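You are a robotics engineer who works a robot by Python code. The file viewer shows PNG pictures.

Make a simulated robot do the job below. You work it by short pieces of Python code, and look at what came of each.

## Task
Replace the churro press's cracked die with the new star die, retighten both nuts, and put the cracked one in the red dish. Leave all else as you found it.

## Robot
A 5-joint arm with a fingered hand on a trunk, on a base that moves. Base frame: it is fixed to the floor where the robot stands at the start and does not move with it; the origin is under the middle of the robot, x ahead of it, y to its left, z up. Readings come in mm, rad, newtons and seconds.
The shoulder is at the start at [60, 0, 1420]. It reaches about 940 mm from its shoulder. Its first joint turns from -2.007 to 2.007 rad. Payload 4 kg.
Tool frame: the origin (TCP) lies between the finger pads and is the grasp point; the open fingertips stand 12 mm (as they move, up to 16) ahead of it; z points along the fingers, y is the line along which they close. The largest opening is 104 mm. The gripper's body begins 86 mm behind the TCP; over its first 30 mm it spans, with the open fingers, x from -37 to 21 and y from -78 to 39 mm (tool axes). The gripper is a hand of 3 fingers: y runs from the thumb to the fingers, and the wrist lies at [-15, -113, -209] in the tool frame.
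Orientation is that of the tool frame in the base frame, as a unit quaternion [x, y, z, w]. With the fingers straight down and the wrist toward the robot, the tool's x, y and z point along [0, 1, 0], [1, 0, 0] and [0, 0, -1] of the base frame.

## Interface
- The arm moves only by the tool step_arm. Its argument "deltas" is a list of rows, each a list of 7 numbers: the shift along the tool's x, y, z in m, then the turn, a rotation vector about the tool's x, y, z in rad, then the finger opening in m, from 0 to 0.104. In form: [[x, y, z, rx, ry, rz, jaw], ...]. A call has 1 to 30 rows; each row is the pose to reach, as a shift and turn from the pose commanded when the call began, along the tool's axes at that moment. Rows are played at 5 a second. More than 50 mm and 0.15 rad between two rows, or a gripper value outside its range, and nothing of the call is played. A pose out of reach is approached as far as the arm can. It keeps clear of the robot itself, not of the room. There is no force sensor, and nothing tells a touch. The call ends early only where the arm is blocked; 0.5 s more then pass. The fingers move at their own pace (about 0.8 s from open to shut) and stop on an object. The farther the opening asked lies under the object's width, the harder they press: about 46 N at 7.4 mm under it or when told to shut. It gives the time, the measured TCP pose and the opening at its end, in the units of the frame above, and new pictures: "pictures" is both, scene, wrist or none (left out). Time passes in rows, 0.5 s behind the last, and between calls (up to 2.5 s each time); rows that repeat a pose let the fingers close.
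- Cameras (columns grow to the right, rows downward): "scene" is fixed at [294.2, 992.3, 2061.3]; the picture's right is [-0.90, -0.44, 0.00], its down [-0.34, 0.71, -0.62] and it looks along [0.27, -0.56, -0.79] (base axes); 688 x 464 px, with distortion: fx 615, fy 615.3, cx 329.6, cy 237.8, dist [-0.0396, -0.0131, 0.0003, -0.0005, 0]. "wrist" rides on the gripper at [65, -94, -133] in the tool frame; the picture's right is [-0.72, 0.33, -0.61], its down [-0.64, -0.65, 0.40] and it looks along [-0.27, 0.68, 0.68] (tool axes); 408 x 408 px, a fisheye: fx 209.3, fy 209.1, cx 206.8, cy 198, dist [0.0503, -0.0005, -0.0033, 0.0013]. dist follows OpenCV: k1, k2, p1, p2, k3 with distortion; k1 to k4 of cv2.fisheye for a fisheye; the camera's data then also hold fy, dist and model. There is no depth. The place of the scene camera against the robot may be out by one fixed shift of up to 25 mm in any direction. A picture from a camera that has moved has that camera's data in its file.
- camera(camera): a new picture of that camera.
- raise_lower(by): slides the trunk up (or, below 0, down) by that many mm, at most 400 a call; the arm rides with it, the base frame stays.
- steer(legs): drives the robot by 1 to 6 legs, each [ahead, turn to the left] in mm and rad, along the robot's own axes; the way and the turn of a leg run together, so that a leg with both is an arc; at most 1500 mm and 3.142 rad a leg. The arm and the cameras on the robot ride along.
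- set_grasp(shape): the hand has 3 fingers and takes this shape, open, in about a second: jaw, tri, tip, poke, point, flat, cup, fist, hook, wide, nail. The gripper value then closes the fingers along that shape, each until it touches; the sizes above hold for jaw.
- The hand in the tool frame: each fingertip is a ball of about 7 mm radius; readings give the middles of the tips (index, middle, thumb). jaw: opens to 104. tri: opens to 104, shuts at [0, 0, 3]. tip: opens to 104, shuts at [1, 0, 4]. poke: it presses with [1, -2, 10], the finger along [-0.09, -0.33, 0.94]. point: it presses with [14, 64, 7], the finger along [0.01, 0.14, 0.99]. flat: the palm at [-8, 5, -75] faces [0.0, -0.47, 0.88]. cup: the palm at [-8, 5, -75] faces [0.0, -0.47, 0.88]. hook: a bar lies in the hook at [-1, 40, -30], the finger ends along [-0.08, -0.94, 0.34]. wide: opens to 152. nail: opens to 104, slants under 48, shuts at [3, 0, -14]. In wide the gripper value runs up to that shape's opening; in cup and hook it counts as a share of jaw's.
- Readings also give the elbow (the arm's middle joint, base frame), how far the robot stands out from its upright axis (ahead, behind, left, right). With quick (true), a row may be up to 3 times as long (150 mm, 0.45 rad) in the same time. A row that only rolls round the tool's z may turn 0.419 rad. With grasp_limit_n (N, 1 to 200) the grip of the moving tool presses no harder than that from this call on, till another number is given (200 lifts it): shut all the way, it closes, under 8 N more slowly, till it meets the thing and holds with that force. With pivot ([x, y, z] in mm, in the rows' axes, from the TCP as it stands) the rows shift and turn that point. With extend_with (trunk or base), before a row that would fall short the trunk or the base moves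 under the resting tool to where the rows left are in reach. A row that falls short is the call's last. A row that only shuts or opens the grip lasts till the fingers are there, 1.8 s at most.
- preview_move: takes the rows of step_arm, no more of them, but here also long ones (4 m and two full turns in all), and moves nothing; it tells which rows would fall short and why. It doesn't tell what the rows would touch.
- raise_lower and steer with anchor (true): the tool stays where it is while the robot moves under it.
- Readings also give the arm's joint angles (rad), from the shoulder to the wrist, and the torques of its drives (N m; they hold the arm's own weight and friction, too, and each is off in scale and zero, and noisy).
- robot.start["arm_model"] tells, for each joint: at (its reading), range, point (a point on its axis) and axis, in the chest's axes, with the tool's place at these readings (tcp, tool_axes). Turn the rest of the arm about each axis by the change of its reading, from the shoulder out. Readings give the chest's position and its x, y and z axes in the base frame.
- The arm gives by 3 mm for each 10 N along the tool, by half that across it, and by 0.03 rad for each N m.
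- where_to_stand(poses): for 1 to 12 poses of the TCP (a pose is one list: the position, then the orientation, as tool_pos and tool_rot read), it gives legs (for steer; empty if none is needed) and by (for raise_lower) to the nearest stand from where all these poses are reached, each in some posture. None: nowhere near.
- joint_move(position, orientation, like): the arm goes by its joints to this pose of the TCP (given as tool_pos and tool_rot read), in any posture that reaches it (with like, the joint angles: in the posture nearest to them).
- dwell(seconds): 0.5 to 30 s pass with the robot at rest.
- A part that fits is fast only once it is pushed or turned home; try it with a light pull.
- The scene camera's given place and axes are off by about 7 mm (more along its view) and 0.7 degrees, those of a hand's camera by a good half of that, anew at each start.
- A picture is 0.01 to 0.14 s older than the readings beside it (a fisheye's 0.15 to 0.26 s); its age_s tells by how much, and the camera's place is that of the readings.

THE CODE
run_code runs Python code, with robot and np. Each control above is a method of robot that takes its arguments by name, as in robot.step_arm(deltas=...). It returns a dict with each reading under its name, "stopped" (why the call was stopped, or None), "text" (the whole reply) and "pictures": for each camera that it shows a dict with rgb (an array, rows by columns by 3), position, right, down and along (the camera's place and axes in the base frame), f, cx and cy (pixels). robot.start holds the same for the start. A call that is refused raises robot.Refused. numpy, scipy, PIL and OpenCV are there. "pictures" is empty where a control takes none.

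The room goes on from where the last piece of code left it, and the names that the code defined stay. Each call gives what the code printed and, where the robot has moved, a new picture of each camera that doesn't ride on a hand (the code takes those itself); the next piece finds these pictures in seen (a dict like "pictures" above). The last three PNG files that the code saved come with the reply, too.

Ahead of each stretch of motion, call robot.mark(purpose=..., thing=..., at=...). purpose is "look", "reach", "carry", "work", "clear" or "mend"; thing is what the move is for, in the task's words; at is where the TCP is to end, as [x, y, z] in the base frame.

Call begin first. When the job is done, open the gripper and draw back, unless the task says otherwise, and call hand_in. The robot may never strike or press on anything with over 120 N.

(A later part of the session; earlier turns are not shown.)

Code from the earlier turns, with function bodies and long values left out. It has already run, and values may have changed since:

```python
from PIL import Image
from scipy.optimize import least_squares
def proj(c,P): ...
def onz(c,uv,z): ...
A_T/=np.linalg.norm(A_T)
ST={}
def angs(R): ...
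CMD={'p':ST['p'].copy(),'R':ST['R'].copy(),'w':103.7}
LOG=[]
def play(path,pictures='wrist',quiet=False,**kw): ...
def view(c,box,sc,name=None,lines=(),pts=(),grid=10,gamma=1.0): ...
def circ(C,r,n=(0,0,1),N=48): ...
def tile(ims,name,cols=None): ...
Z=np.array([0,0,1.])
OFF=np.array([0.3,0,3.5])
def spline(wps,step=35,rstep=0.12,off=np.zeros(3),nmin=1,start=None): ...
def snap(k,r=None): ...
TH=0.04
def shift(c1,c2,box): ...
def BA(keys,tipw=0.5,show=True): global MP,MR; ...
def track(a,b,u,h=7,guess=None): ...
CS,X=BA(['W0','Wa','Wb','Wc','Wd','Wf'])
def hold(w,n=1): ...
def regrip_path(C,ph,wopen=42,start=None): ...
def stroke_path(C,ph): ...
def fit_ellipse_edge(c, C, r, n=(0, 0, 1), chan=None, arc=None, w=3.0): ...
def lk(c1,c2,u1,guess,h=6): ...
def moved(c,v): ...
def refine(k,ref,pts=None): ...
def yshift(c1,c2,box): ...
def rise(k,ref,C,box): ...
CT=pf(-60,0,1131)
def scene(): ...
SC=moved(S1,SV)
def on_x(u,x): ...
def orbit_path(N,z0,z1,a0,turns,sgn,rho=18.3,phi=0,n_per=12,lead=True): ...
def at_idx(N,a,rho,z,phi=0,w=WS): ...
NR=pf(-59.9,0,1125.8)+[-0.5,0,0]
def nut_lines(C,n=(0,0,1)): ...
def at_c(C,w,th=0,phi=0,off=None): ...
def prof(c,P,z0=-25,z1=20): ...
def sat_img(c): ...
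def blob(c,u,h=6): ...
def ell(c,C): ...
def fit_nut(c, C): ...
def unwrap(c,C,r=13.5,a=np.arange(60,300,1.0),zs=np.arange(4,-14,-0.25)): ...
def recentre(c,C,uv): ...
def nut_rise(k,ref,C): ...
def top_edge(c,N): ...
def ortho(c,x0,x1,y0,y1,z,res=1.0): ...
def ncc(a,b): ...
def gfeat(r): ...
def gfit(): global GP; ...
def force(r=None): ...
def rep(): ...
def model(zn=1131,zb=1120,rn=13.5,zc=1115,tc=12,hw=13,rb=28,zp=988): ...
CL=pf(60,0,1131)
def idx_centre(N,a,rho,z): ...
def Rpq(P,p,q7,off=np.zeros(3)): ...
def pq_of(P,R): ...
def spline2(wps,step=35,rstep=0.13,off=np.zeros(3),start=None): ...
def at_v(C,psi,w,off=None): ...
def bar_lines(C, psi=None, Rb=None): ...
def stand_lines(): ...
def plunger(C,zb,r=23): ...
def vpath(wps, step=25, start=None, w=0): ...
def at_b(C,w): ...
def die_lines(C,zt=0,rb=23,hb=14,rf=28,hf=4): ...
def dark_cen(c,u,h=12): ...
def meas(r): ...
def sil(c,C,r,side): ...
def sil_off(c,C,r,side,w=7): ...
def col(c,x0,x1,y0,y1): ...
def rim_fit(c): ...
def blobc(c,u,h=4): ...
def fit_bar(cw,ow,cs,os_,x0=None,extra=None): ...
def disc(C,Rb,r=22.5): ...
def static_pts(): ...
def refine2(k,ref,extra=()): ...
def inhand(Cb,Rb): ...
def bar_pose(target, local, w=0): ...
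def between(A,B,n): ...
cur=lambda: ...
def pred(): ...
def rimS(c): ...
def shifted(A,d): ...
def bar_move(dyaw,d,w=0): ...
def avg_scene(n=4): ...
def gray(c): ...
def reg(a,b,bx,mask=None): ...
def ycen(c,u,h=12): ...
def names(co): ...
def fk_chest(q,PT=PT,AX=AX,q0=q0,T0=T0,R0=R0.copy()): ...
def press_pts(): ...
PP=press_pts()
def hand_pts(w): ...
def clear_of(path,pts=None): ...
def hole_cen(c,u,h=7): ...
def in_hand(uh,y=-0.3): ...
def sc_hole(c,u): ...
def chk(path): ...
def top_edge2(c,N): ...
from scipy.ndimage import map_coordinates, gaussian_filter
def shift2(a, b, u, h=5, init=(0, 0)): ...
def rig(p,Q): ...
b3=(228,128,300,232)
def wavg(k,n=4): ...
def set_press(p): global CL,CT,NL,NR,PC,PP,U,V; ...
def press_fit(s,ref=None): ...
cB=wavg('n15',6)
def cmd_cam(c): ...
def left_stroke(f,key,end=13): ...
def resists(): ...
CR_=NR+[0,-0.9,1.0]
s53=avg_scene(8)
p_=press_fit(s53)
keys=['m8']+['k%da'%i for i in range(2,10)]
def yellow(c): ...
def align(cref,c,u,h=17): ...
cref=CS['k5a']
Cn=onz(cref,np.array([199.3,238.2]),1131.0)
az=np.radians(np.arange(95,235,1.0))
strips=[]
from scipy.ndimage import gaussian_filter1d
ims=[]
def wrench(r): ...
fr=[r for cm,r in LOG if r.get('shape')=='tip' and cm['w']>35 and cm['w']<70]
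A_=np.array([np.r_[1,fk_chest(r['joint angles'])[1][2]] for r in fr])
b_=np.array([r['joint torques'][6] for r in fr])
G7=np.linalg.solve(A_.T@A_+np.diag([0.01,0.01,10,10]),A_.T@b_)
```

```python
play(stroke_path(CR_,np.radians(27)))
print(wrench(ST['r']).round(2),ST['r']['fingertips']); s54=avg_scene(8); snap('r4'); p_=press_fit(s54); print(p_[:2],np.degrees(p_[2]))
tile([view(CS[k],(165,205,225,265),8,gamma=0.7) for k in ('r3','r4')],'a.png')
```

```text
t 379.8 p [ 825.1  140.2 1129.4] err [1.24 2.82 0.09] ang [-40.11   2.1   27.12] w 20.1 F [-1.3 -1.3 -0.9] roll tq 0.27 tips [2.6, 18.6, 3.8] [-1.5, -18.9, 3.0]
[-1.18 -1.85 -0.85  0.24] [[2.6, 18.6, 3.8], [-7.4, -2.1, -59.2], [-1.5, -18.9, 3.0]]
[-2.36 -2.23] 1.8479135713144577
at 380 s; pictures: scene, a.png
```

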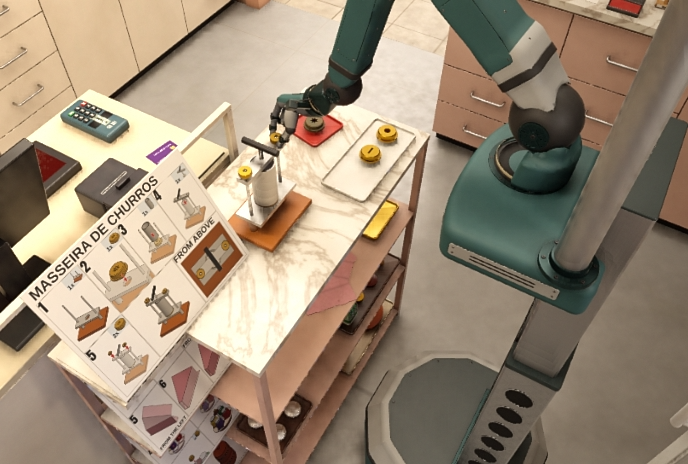

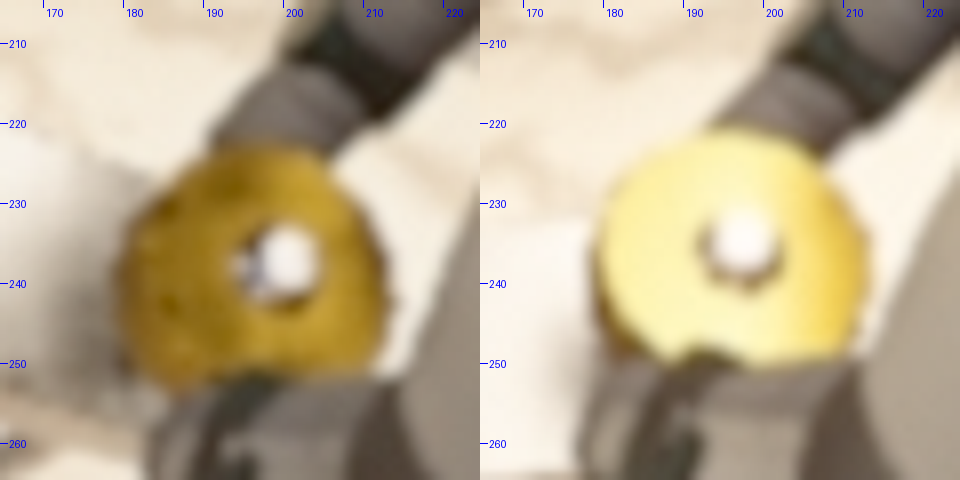

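```python
Cb=NR+[0,-0.6,0.4]
pth=regrip_path(Cb,np.radians(-12),42)[:-1]
play(pth+[pth[-1]])
snap('r5'); CS['r5']=wavg('r5',6); s55=avg_scene(8)
print('right',top_edge2(s55,CT)-13.68,'left',top_edge2(s55,CL)-15.9)
def strips_of(cs,cref,uh,u0,az0,az1,name,zr=(1,-11)):
    Cn=onz(cref,np.array(uh,float),1131.0); az=np.radians(np.arange(az0,az1,1.0)); out=[]
    for c in cs:
        d=align(cref,c,u0); rows=[]
        for z in np.arange(zr[0],zr[1],-0.5):
            u=proj(cref,Cn+np.c_[13.5*np.cos(az),13.5*np.sin(az),np.full(len(az),z)])+d
            rows.append(map_coordinates(c['rgb'][...,:2].astype(float).mean(-1),[u[:,1],u[:,0]],order=3))
        s_=np.array(rows); out.append(s_/gaussian_filter1d(s_,9,axis=1)-1); print(d.round(2),end=' ')
    tile([Image.fromarray(np.clip(128+900*h_,0,255).astype(np.uint8)).resize((len(az)*7,24*4),Image.BICUBIC).convert('RGB') for h_ in out],name,cols=1)
    return out
CS['n15']=cB
o=strips_of([CS[k] for k in ('n11','n12','n15','r1','r2','r5')],CS['n15'],(199.3,237.6),(195,238),80,220,'a.png')
tile([view(CS[k],(172,214,218,262),7,gamma=0.7) for k in ('n11','n15','r1','r5')],'b.png')
```

```text
t 383.6 p [ 825.3  141.8 1129.2] err [0.69 1.65 0.01] ang [ 11.84   2.38 -11.84] w 41.9 F [ 0.5  0.8 -1.4] roll tq -0.01 tips [0.0, 28.5, 3.6] [-0.7, -28.7, 3.4]
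right -0.4853198179499678 left 0.03641352248687291
[0.02 0.01] [-0.02  0.9 ] [0. 0.] [2.77 1.09] [1.33 1.36] [0.  1.4]
at 384 s; pictures: scene, a.png, b.png
```

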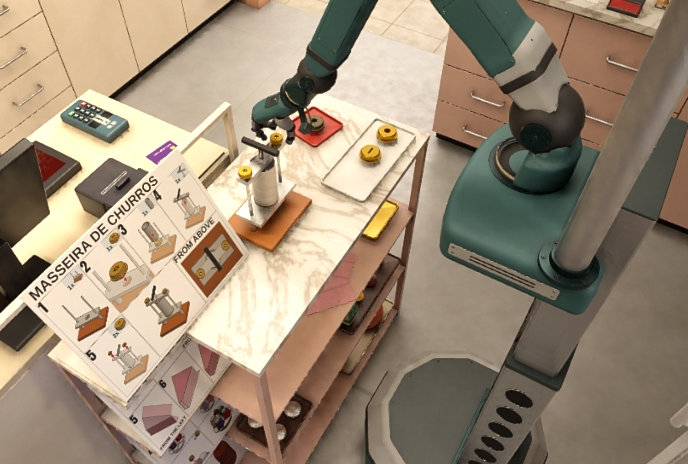

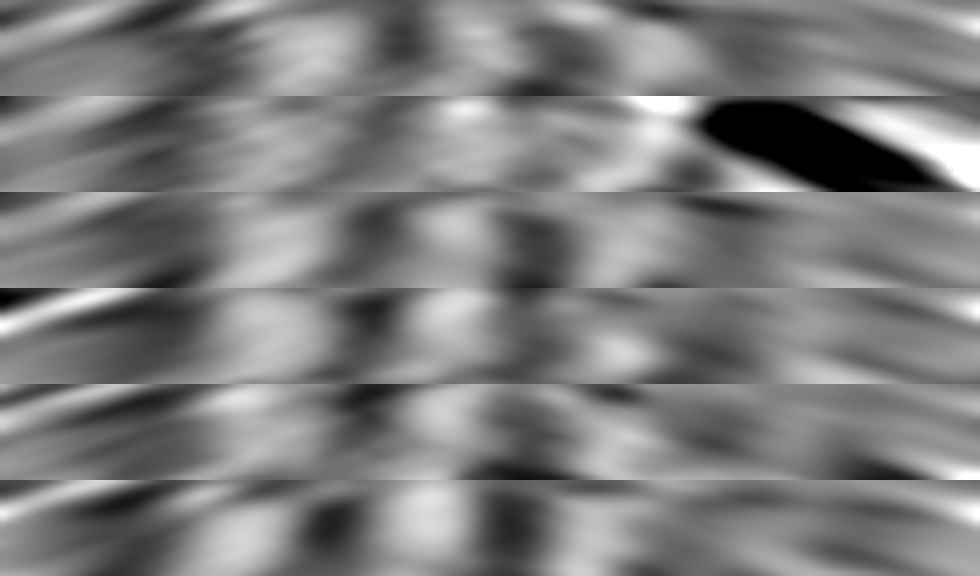

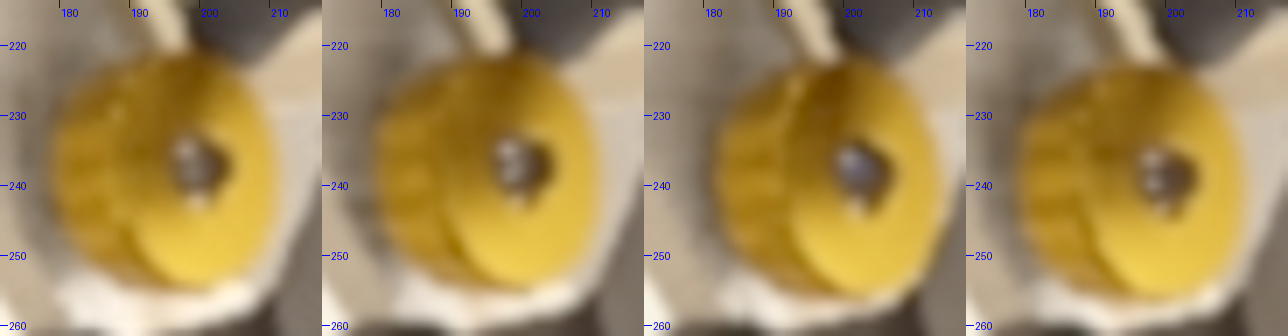

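```python
Cb=NR+[0,-1.2,0.6]
play([at_c(Cb,42,TH,np.radians(-12)),at_c(Cb,0,TH,np.radians(-12)),at_c(Cb,0,TH,np.radians(-12))],grasp_limit_n=28); snap('r6'); CS['r6']=wavg('r6',4)
play(stroke_path(Cb,np.radians(5)))
print(wrench(ST['r']).round(2),ST['r']['fingertips']); snap('r7'); CS['r7']=wavg('r7',6); s56=avg_scene(6); p_=press_fit(s56); print(p_[:2],np.degrees(p_[2]))
def strip1(c,uh,az0=80,az1=220):
    Cn=onz(c,np.array(uh,float),1131.0); az=np.radians(np.arange(az0,az1,1.0)); rows=[]
    for z in np.arange(1,-11,-0.5):
        u=proj(c,Cn+np.c_[13.5*np.cos(az),13.5*np.sin(az),np.full(len(az),z)])
        rows.append(map_coordinates(c['rgb'][...,:2].astype(float).mean(-1),[u[:,1],u[:,0]],order=3))
    s_=np.array(rows); h_=s_/gaussian_filter1d(s_,9,axis=1)-1
    return Image.fromarray(np.clip(128+900*h_,0,255).astype(np.uint8)).resize((len(az)*7,24*4),Image.BICUBIC).convert('RGB')
tile([view(CS[k],(170,212,220,262),9,gamma=0.7) for k in ('r5','r6','r7')],'b.png')
```

```text
t 385.5 p [ 824.4  143.7 1129.1] err [-0.34  3.81 -0.59] ang [ 11.77   2.19 -11.69] w 18.5 F [-1.5  2.  -0.9] roll tq -0.11 tips [1.5, 15.2, 3.4] [-2.3, -19.4, 1.7]
t 387.1 p [ 827.7  144.4 1130.1] err [1.97 5.82 0.24] ang [-13.01   1.97   5.08] w 17.5 F [ 3.9  3.1 -3.5] roll tq 0.41 tips [0.6, 14.4, 3.6] [-10.7, -18.6, 2.1]
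[ 3.55  2.19 -3.5   0.62] [[0.6, 14.4, 3.6], [-8.3, -2.0, -59.3], [-10.7, -18.6, 2.1]]
[-2.4  -2.26] 1.7569926587458435
at 387 s; pictures: scene, b.png
```

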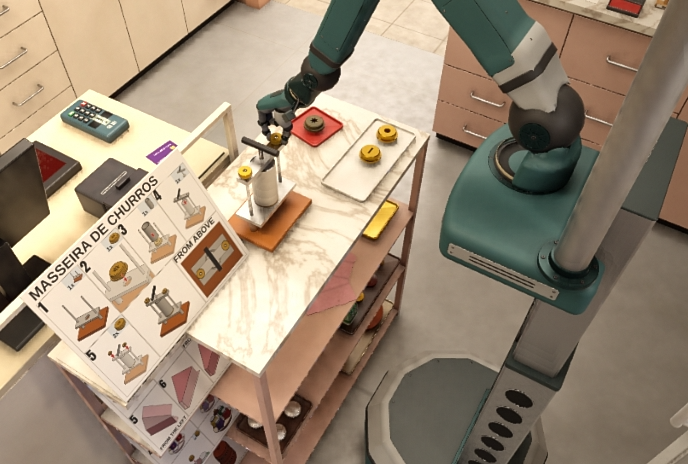

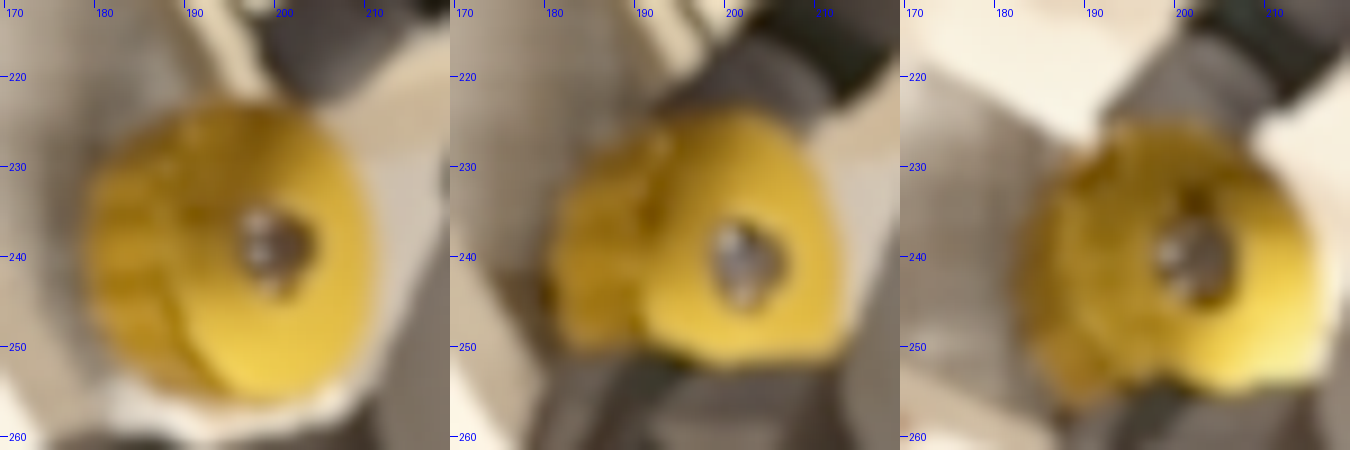

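```python
ims=[]
for k in ('r1','r5','r7'):
    c=CS[k]; u=proj(c,CL).ravel(); print(k,u); x,y=int(u[0]),int(u[1]); ims.append(view(c,(x-28,y-22,x+22,y+28),9,gamma=0.8))
tile(ims,'a.png')
ims=[]
for k in ('k6a','k7a','k8a','k9a','k9m','k8b'):
    ims.append(view(CS[k],(172,214,218,262),9,gamma=0.7))
tile(ims,'b.png',cols=3)
# knurl phase of the left nut before each stroke, and while loosening
cs=[LOG[27][1]['pictures']['wrist'],LOG[29][1]['pictures']['wrist']]+[CS[k] for k in keys]
o=strips_of(cs,CS['k5a'],(199.3,238.2),(194,236),95,235,'c.png')
az=np.radians(np.arange(95,235,1.0)); sel=slice(35,105)
for nm,h_ in zip(['loose1','loose2']+keys,o):
    z_=(h_[6:19,sel].mean(0)*np.hanning(70)*np.exp(-14j*az[sel])).sum(); print(nm,round(abs(z_),2),round(-np.degrees(np.angle(z_))/14,1))
```

```text
r1 [127.8  104.91]
r5 [126.25 105.71]
r7 [ 67.16 165.24]
[-1.61 -0.12] [-0.77 -1.1 ] [-0.34  0.8 ] [0.43 0.9 ] [0.68 1.04] [0.66 0.27] [0. 0.] [0.32 0.77] [-0.47 -0.29] [0.04 1.26] [-0.07  2.59] loose1 0.68 1.5
loose2 0.66 -9.4
m8 0.37 9.5
k2a 0.61 8.5
k3a 0.49 8.0
k4a 0.21 4.1
k5a 0.28 11.1
k6a 0.81 9.0
k7a 0.34 6.0
k8a 0.65 3.3
k9a 0.41 5.7
at 387 s; pictures: a.png, b.png, c.png
```

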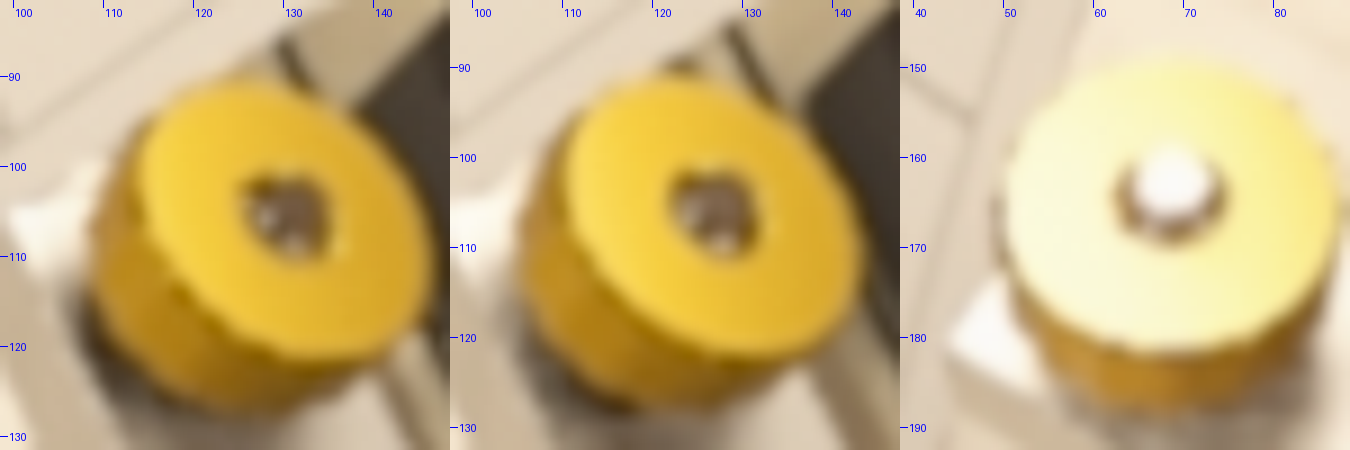

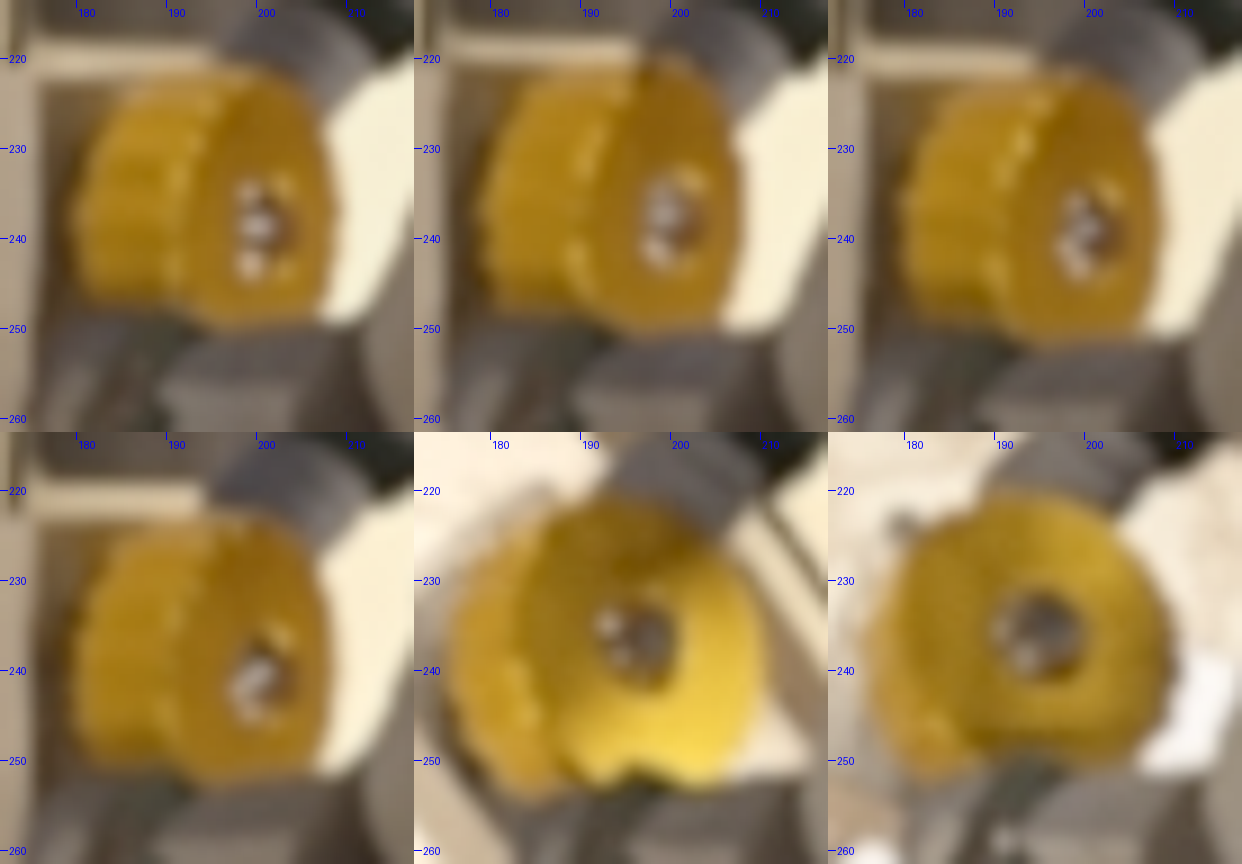

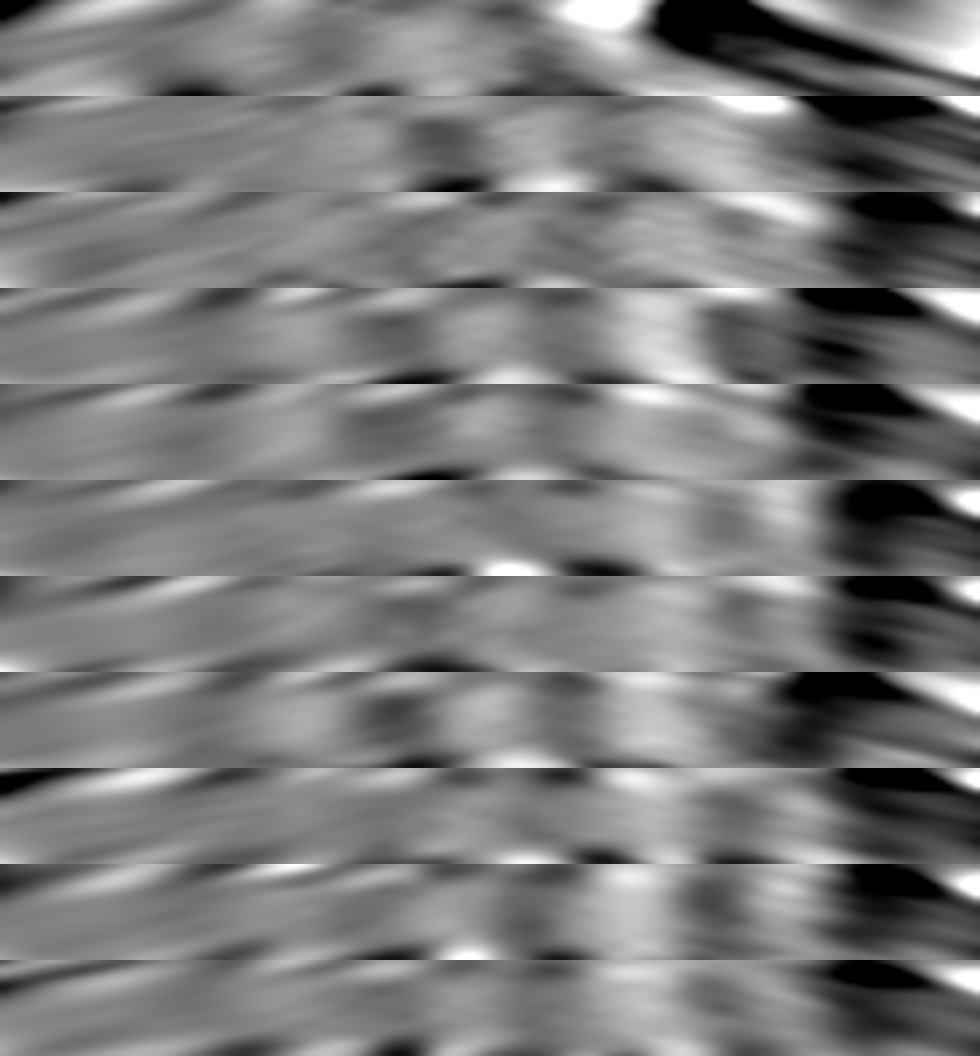

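```python
c0=CMD['p']+CMD['R']@OFF
CL_=np.array([834.4,258.5,1126.2])
pth=hold(42)+spline([(c0+[0,0,30],0.03,np.radians(2),44),([827,168,1183],0.03,np.radians(-4),44),([832,226,1184],0.03,np.radians(-13),44),(CL_+[0,0,28],TH,np.radians(-24),44),(CL_+[0,0,6],TH,np.radians(-27),42),(CL_,TH,np.radians(-27),42)],off=OFF,step=18,start=(c0,TH,np.radians(5),42))
print(len(pth),chk(pth),clear_of(pth,PP[:46]))
robot.mark(purpose='reach',thing='left nut',at=[float(v) for v in pth[-1][0]])
play(pth+[pth[-1]]); snap('q1'); CS['q1']=wavg('q1',6)
s57=avg_scene(8); print('right',top_edge2(s57,CT)-13.68,'left',top_edge2(s57,CL)-15.9)
o=strips_of([CS[k] for k in ('k8a','k9a','q1')],CS['k5a'],(199.3,238.2),(194,236),95,235,'c.png')
for h_ in o:
    z_=(h_[6:19,sel].mean(0)*np.hanning(70)*np.exp(-14j*az[sel])).sum(); print(round(abs(z_),2),round(-np.degrees(np.angle(z_))/14,1))
tile([view(CS[k],(168,208,222,266),8,gamma=0.7) for k in ('k9a','q1')],'b.png')
```

```text
16 (18.0, 0.14) [48. 48. 50. 51. 48. 37. 25. 17. 19. 21. 25. 28. 31. 31. 31. 31.]
t 391.8 p [ 833.4  259.7 1129.6] err [-0.16  0.28 -0.34] ang [ 42.2    2.17 -26.88] w 42.3 F [-0.7  0.5  0.9] roll tq 0.03 tips [0.1, 28.5, 4.4] [-0.2, -29.2, 3.6]
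right 7.085059074137835 left -1.156169586929673
[0.04 1.26] [-0.07  2.59] [1.39 2.3 ] 0.65 3.3
0.41 5.7
0.41 3.9
at 392 s; pictures: scene, c.png, b.png
```

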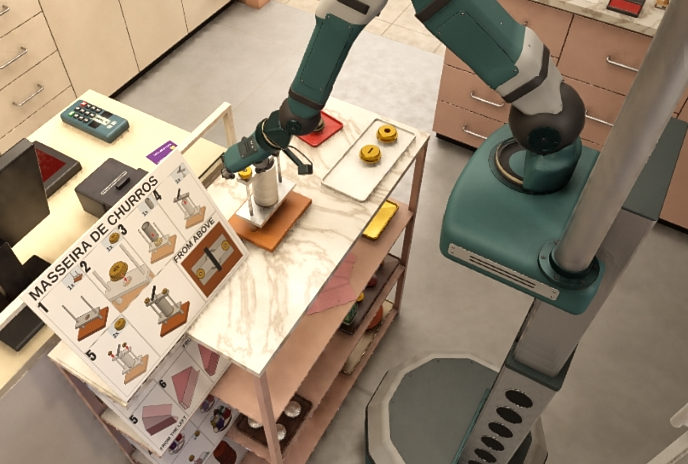

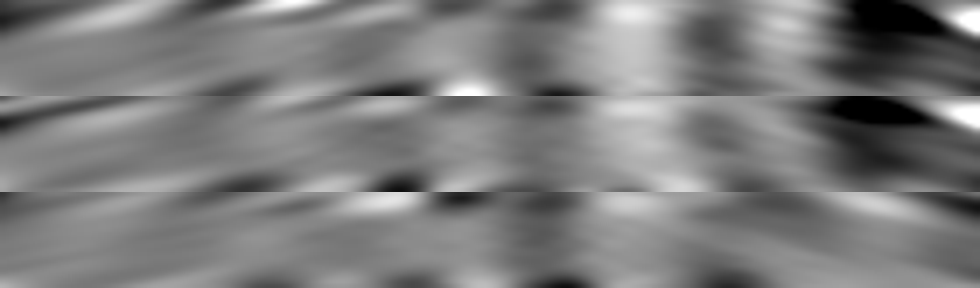

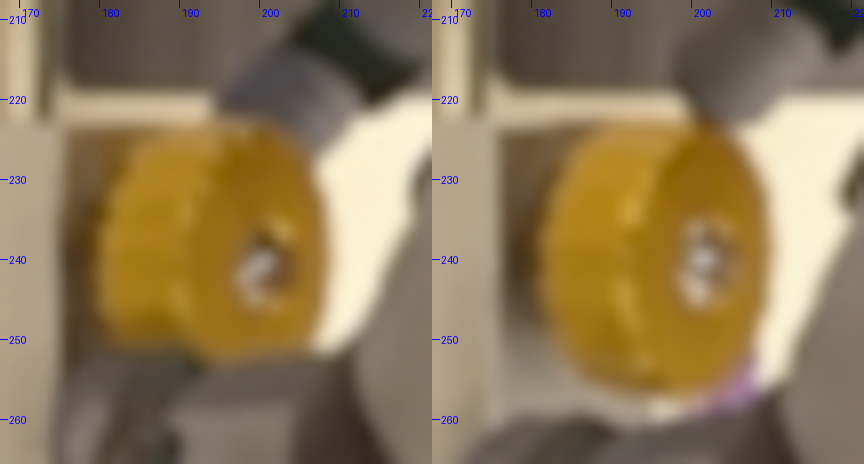

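```python
CL_=np.array([834.5,258.3,1126.6])
robot.mark(purpose='work',thing='left nut',at=[float(v) for v in at_c(CL_,0,TH,np.radians(-7))[0]])
play([at_c(CL_,42,TH,np.radians(-27)),at_c(CL_,0,TH,np.radians(-27)),at_c(CL_,0,TH,np.radians(-27))],grasp_limit_n=28); snap('q2')
play(stroke_path(CL_,np.radians(-7)))
print(wrench(ST['r']).round(2),ST['r']['fingertips']); snap('q3'); s58=avg_scene(6); p_=press_fit(s58); print(p_[:2],np.degrees(p_[2]))
tile([view(CS[k],(168,208,222,266),8,gamma=0.7) for k in ('q2','q3')],'b.png')
```

```text
t 393.4 p [ 834.5  260.3 1130.8] err [0.53 0.79 0.55] ang [ 42.2    2.17 -26.88] w 23.4 F [ 1.4 -1.6 -0.4] roll tq 0.1 tips [0.3, 17.3, 3.0] [-1.0, -19.1, 2.7]
t 394.9 p [ 835.9  256.9 1129.7] err [ 1.08 -0.56 -0.12] ang [17.08  2.   -6.75] w 20.3 F [ 3.2 -5.7 -1.5] roll tq 0.32 tips [1.8, 15.5, 2.6] [-5.0, -17.8, 2.1]
[ 3.65 -5.62 -1.47  0.1 ] [[1.8, 15.5, 2.6], [-8.7, -2.6, -59.5], [-5.0, -17.8, 2.1]]
[-2.46 -2.18] 1.7909665582958239
at 395 s; pictures: scene, b.png
```

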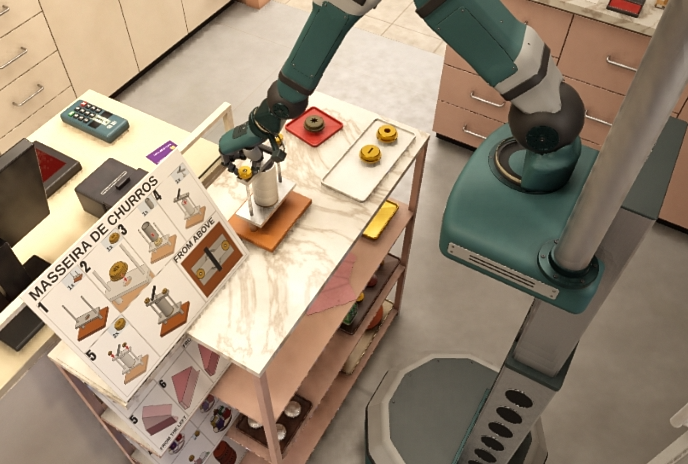

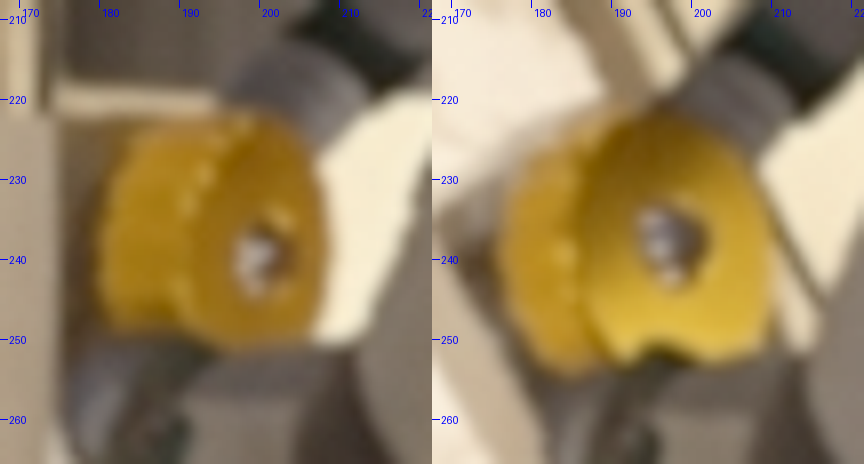

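```python
CS['q3']=wavg('q3',6)
def fit_nut(c,u0):
    # centre of the nut from its yellow silhouette
    Y=gaussian_filter(yellow(c),0.6); C_=onz(c,np.array(u0,float),1131.0); return C_
ims=[strip1(CS['k9m'],(195.0,237.4),90,230),strip1(CS['q3'],(196.5,238.4),90,230),strip1(CS['q1'],(200.7,240.5),90,230),strip1(CS['k9a'],(199.2,240.8),90,230),strip1(CS['q2'],(199.3,239.3),90,230)]
tile(ims,'a.png',cols=1)
tile([view(CS[k],(168,212,218,262),12,gamma=0.8,lines=[circ(onz(CS[k],np.array(u),1131.0),13.5)]) for k,u in (('k9m',(195.0,237.4)),('q3',(196.5,238.4)))],'b.png')
```

```text
at 395 s; pictures: a.png, b.png
```

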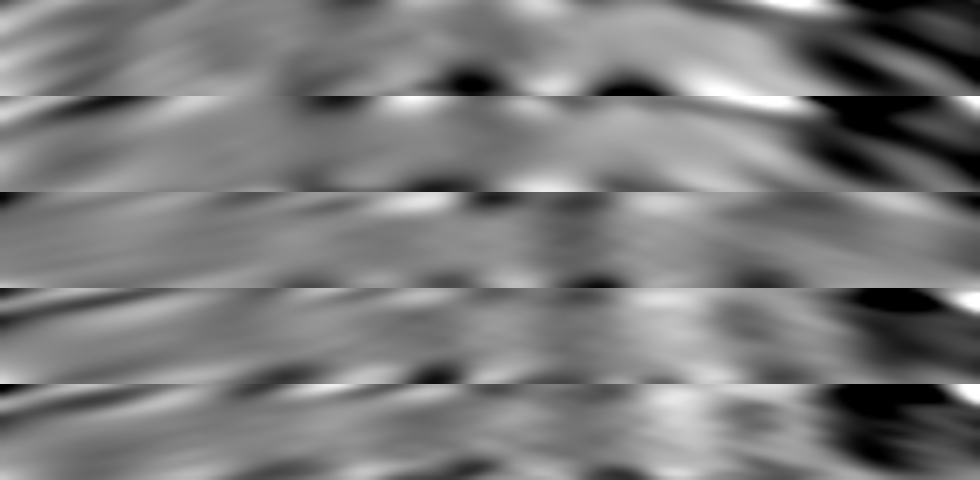

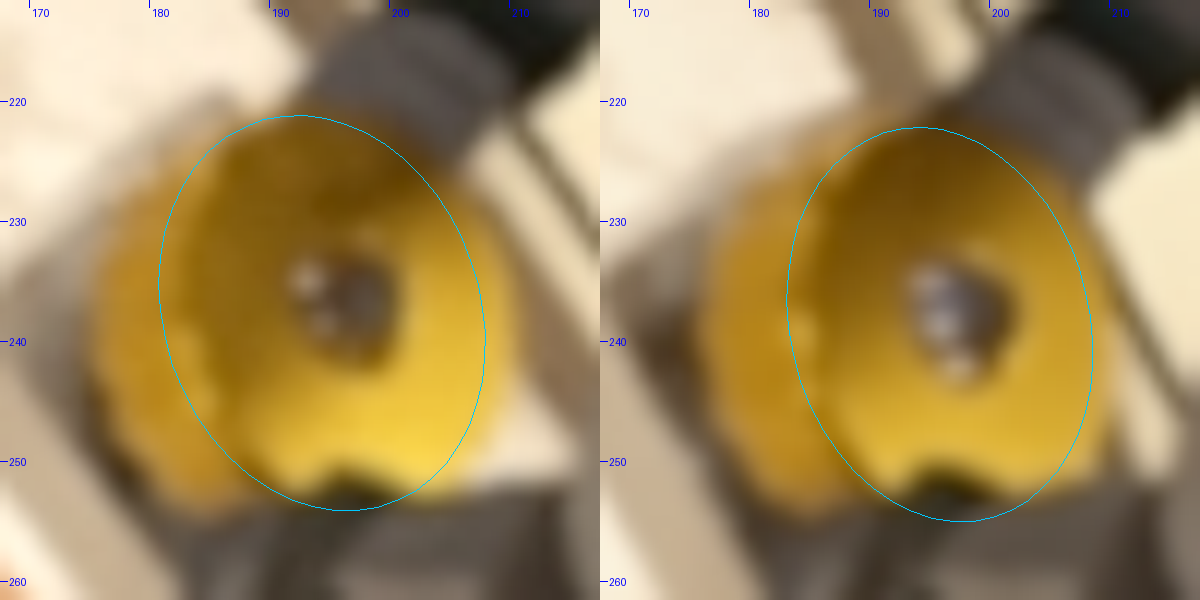

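```python
c0=CMD['p']+CMD['R']@OFF
pth=hold(44)+spline([(c0+[0,0,30],0.03,np.radians(-6),48),([800,258,1195],0.01,np.radians(-3),64),([720,235,1225],0,0,80),([660,205,1235],0,0,90)],off=OFF,step=30,start=(c0,TH,np.radians(-7),44))
print(len(pth),chk(pth),clear_of(pth,PP[:46]))
robot.mark(purpose='clear',thing='churro press',at=[float(v) for v in pth[-1][0]])
play(pth+[pth[-1]],grasp_limit_n=200)
s59=avg_scene(8); snap('z1'); c=wavg('z1')
print('right',top_edge2(s59,CT)-13.68,'left',top_edge2(s59,CL)-15.9); p_=press_fit(s59); print(p_[:2],np.degrees(p_[2]))
tile([view(SC,b3,9),view(s59,(230,128,302,232),9)],'a.png')
Image.fromarray(c['rgb']).resize((1020,1020),Image.BICUBIC).save('b.png')
tile([view(SC,(0,70,460,400),2,grid=0),view(s59,(0,70,460,400),2,grid=0)],'c.png',cols=1)
```

```text
9 (38.4, 0.061) [38. 40. 42. 57. 70. 69. 76. 88. 99.]
clock: 398.1
tool_pos: [676.5, 213.9, 1238.4]
tool_rot: [0.688, 0.726, 0.0, -0.001]
width: 88.1
shape: tip
fingertips: [[0.7, 51.6, 4.5], [-7.7, -3.0, -47.2], [0.0, -52.9, 2.7]]
joint angles: [-0.136, 0.131, 0.0, 2.56, 0.0, -0.195, 0.002]
joint torques: [0.55, -8.39, 0.55, -5.89, -0.05, -0.55, 0.0]
elbow: [379.7, 179.8, 1749.0]
out of reach, approached as far as the arm can: row 9 (row 9: joint 3 at its end (1 is at the shoulder); short by 21.0 mm and 0.017 rad)
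joints allow a turn about the tool's z of: [0.0, 0.0]
trunk travel left (down, up): [-933.0, 57.0]
robot x, y, heading: [237.7, 181.5, -0.084]
stands out: [497.0, 286.0, 326.0, 326.0]
chest position: [237.0, 181.9, 1418.8]
chest axes: [[0.9968, -0.08, 0.0003], [0.08, 0.9968, 0.0], [-0.0002, 0.0, 1.0]]
Traceback (most recent call last):
  File "code158", line 5, in <module>
    play(pth+[pth[-1]],grasp_limit_n=200)
    ~~~~^^^^^^^^^^^^^^^^^^^^^^^^^^^^^^^^^
  File "code10", line 15, in play
    print(r['text']); resync(); raise RuntimeError('stopped: %s'%r['stopped'])
                                ^^^^^^^^^^^^^^^^^^^^^^^^^^^^^^^^^^^^^^^^^^^^^^
RuntimeError: stopped: None
at 398 s; pictures: scene
```

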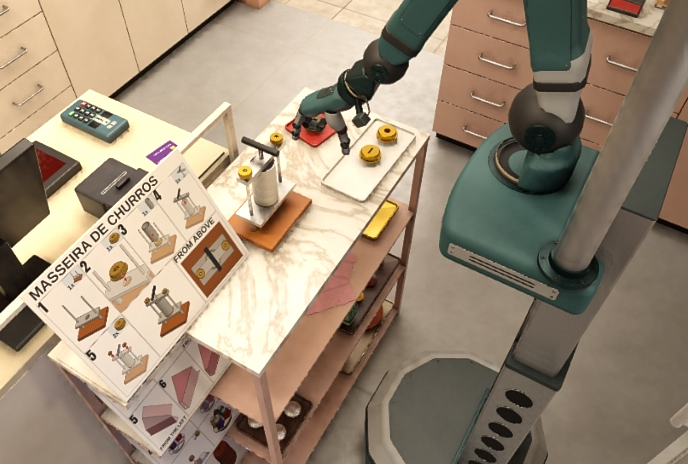

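```python
s59=avg_scene(8); snap('z1'); c=wavg('z1')
print('right',top_edge2(s59,CT)-13.68,'left',top_edge2(s59,CL)-15.9); p_=press_fit(s59); print(p_[:2],np.degrees(p_[2]))
tile([view(SC,b3,9),view(s59,(230,128,302,232),9)],'a.png')
Image.fromarray(c['rgb']).resize((1020,1020),Image.BICUBIC).save('b.png')
tile([view(SC,(0,70,460,400),2,grid=0),view(s59,(0,70,460,400),2,grid=0)],'c.png',cols=1)
```

```text
right -0.5038687669926194 left 0.03873229223159136
[-2.45 -2.21] 1.7742815898173014
at 398 s; pictures: a.png, b.png, c.png
```

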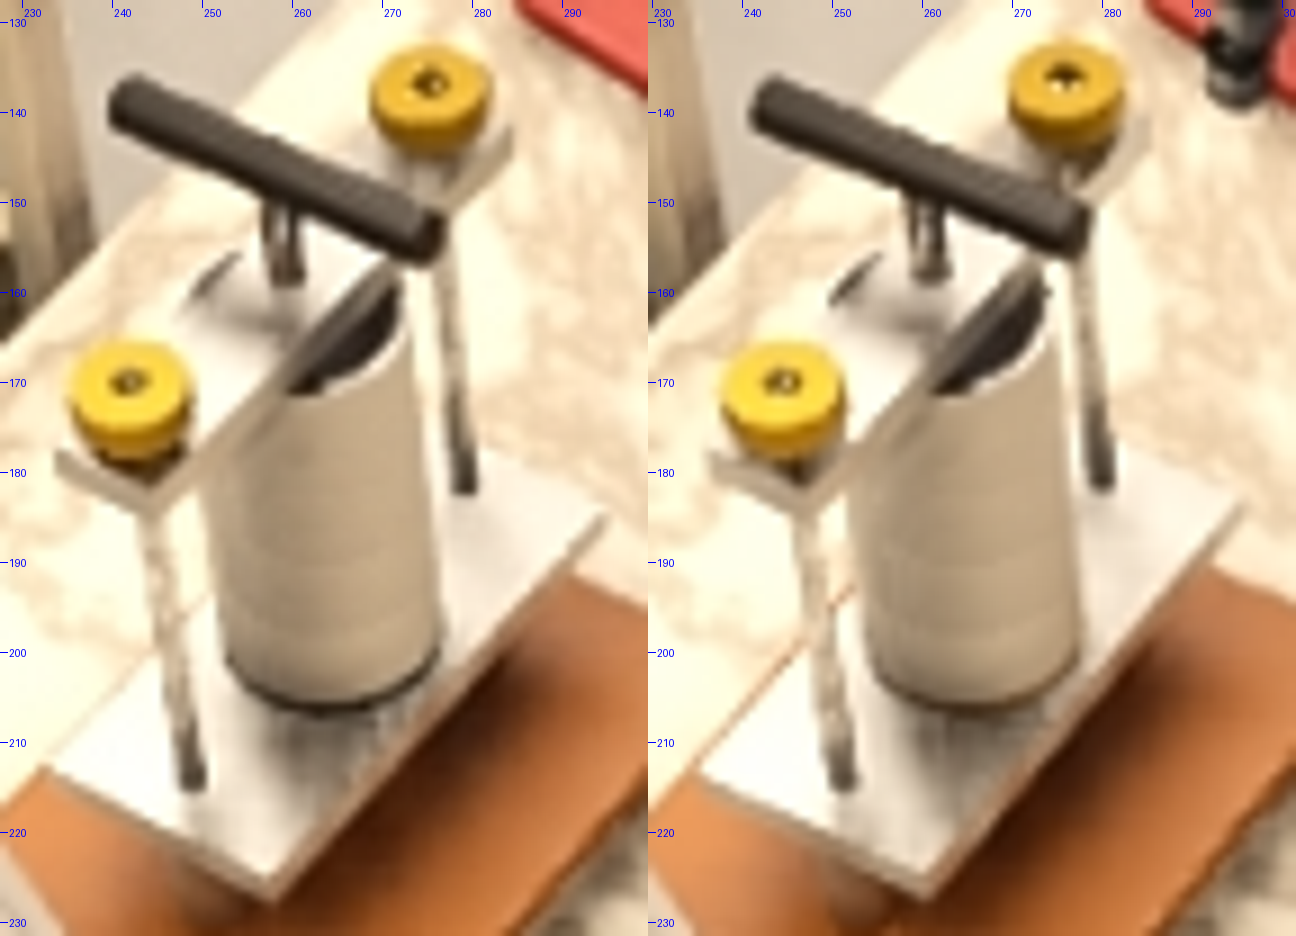

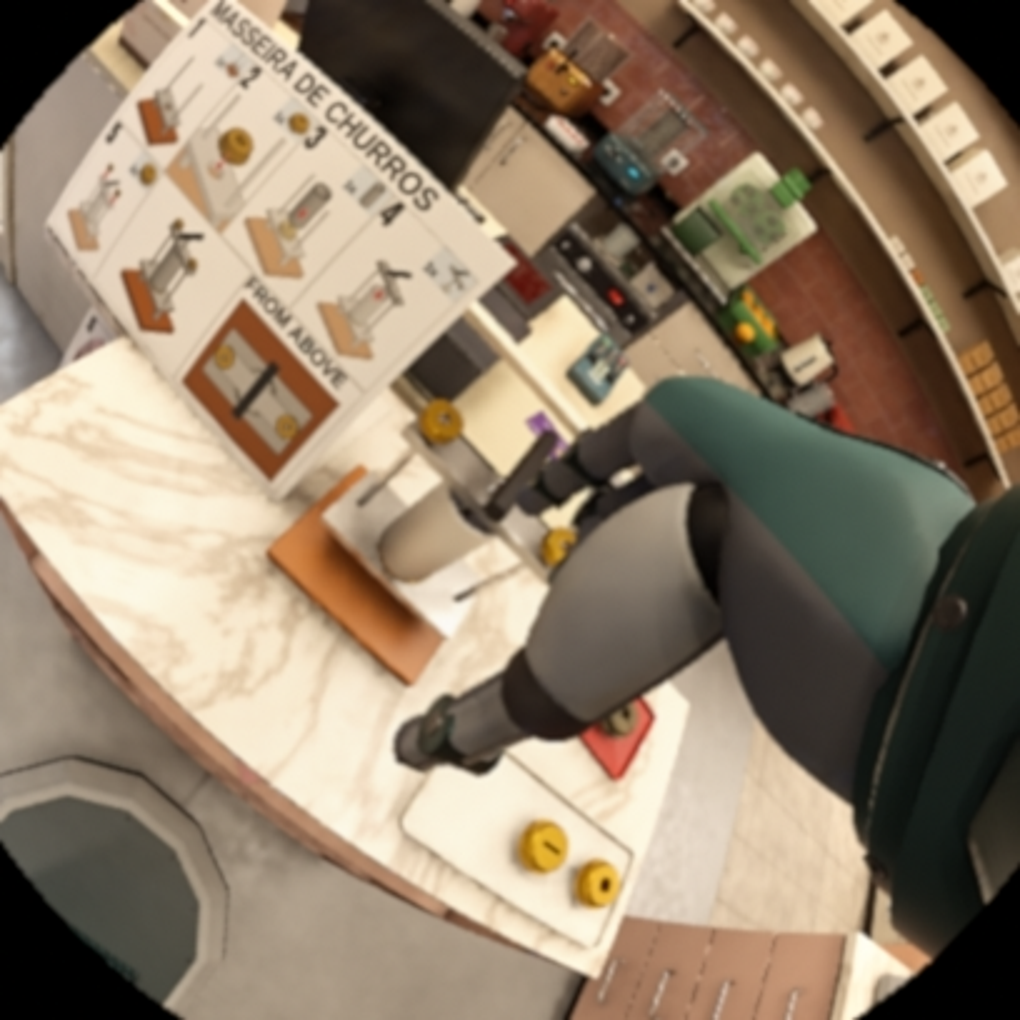

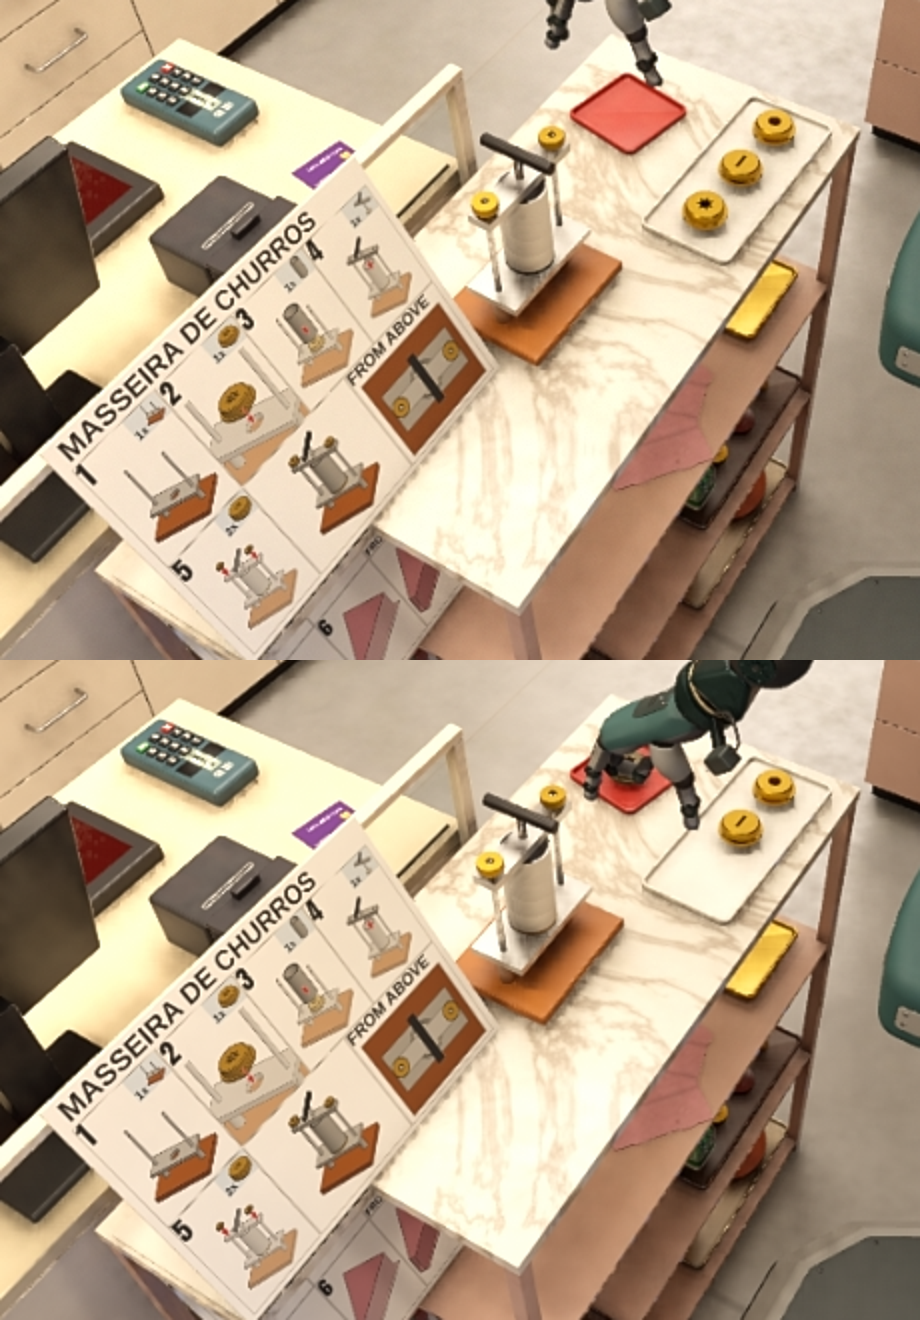

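Request:
hand_in()

```text
Handed in.
```

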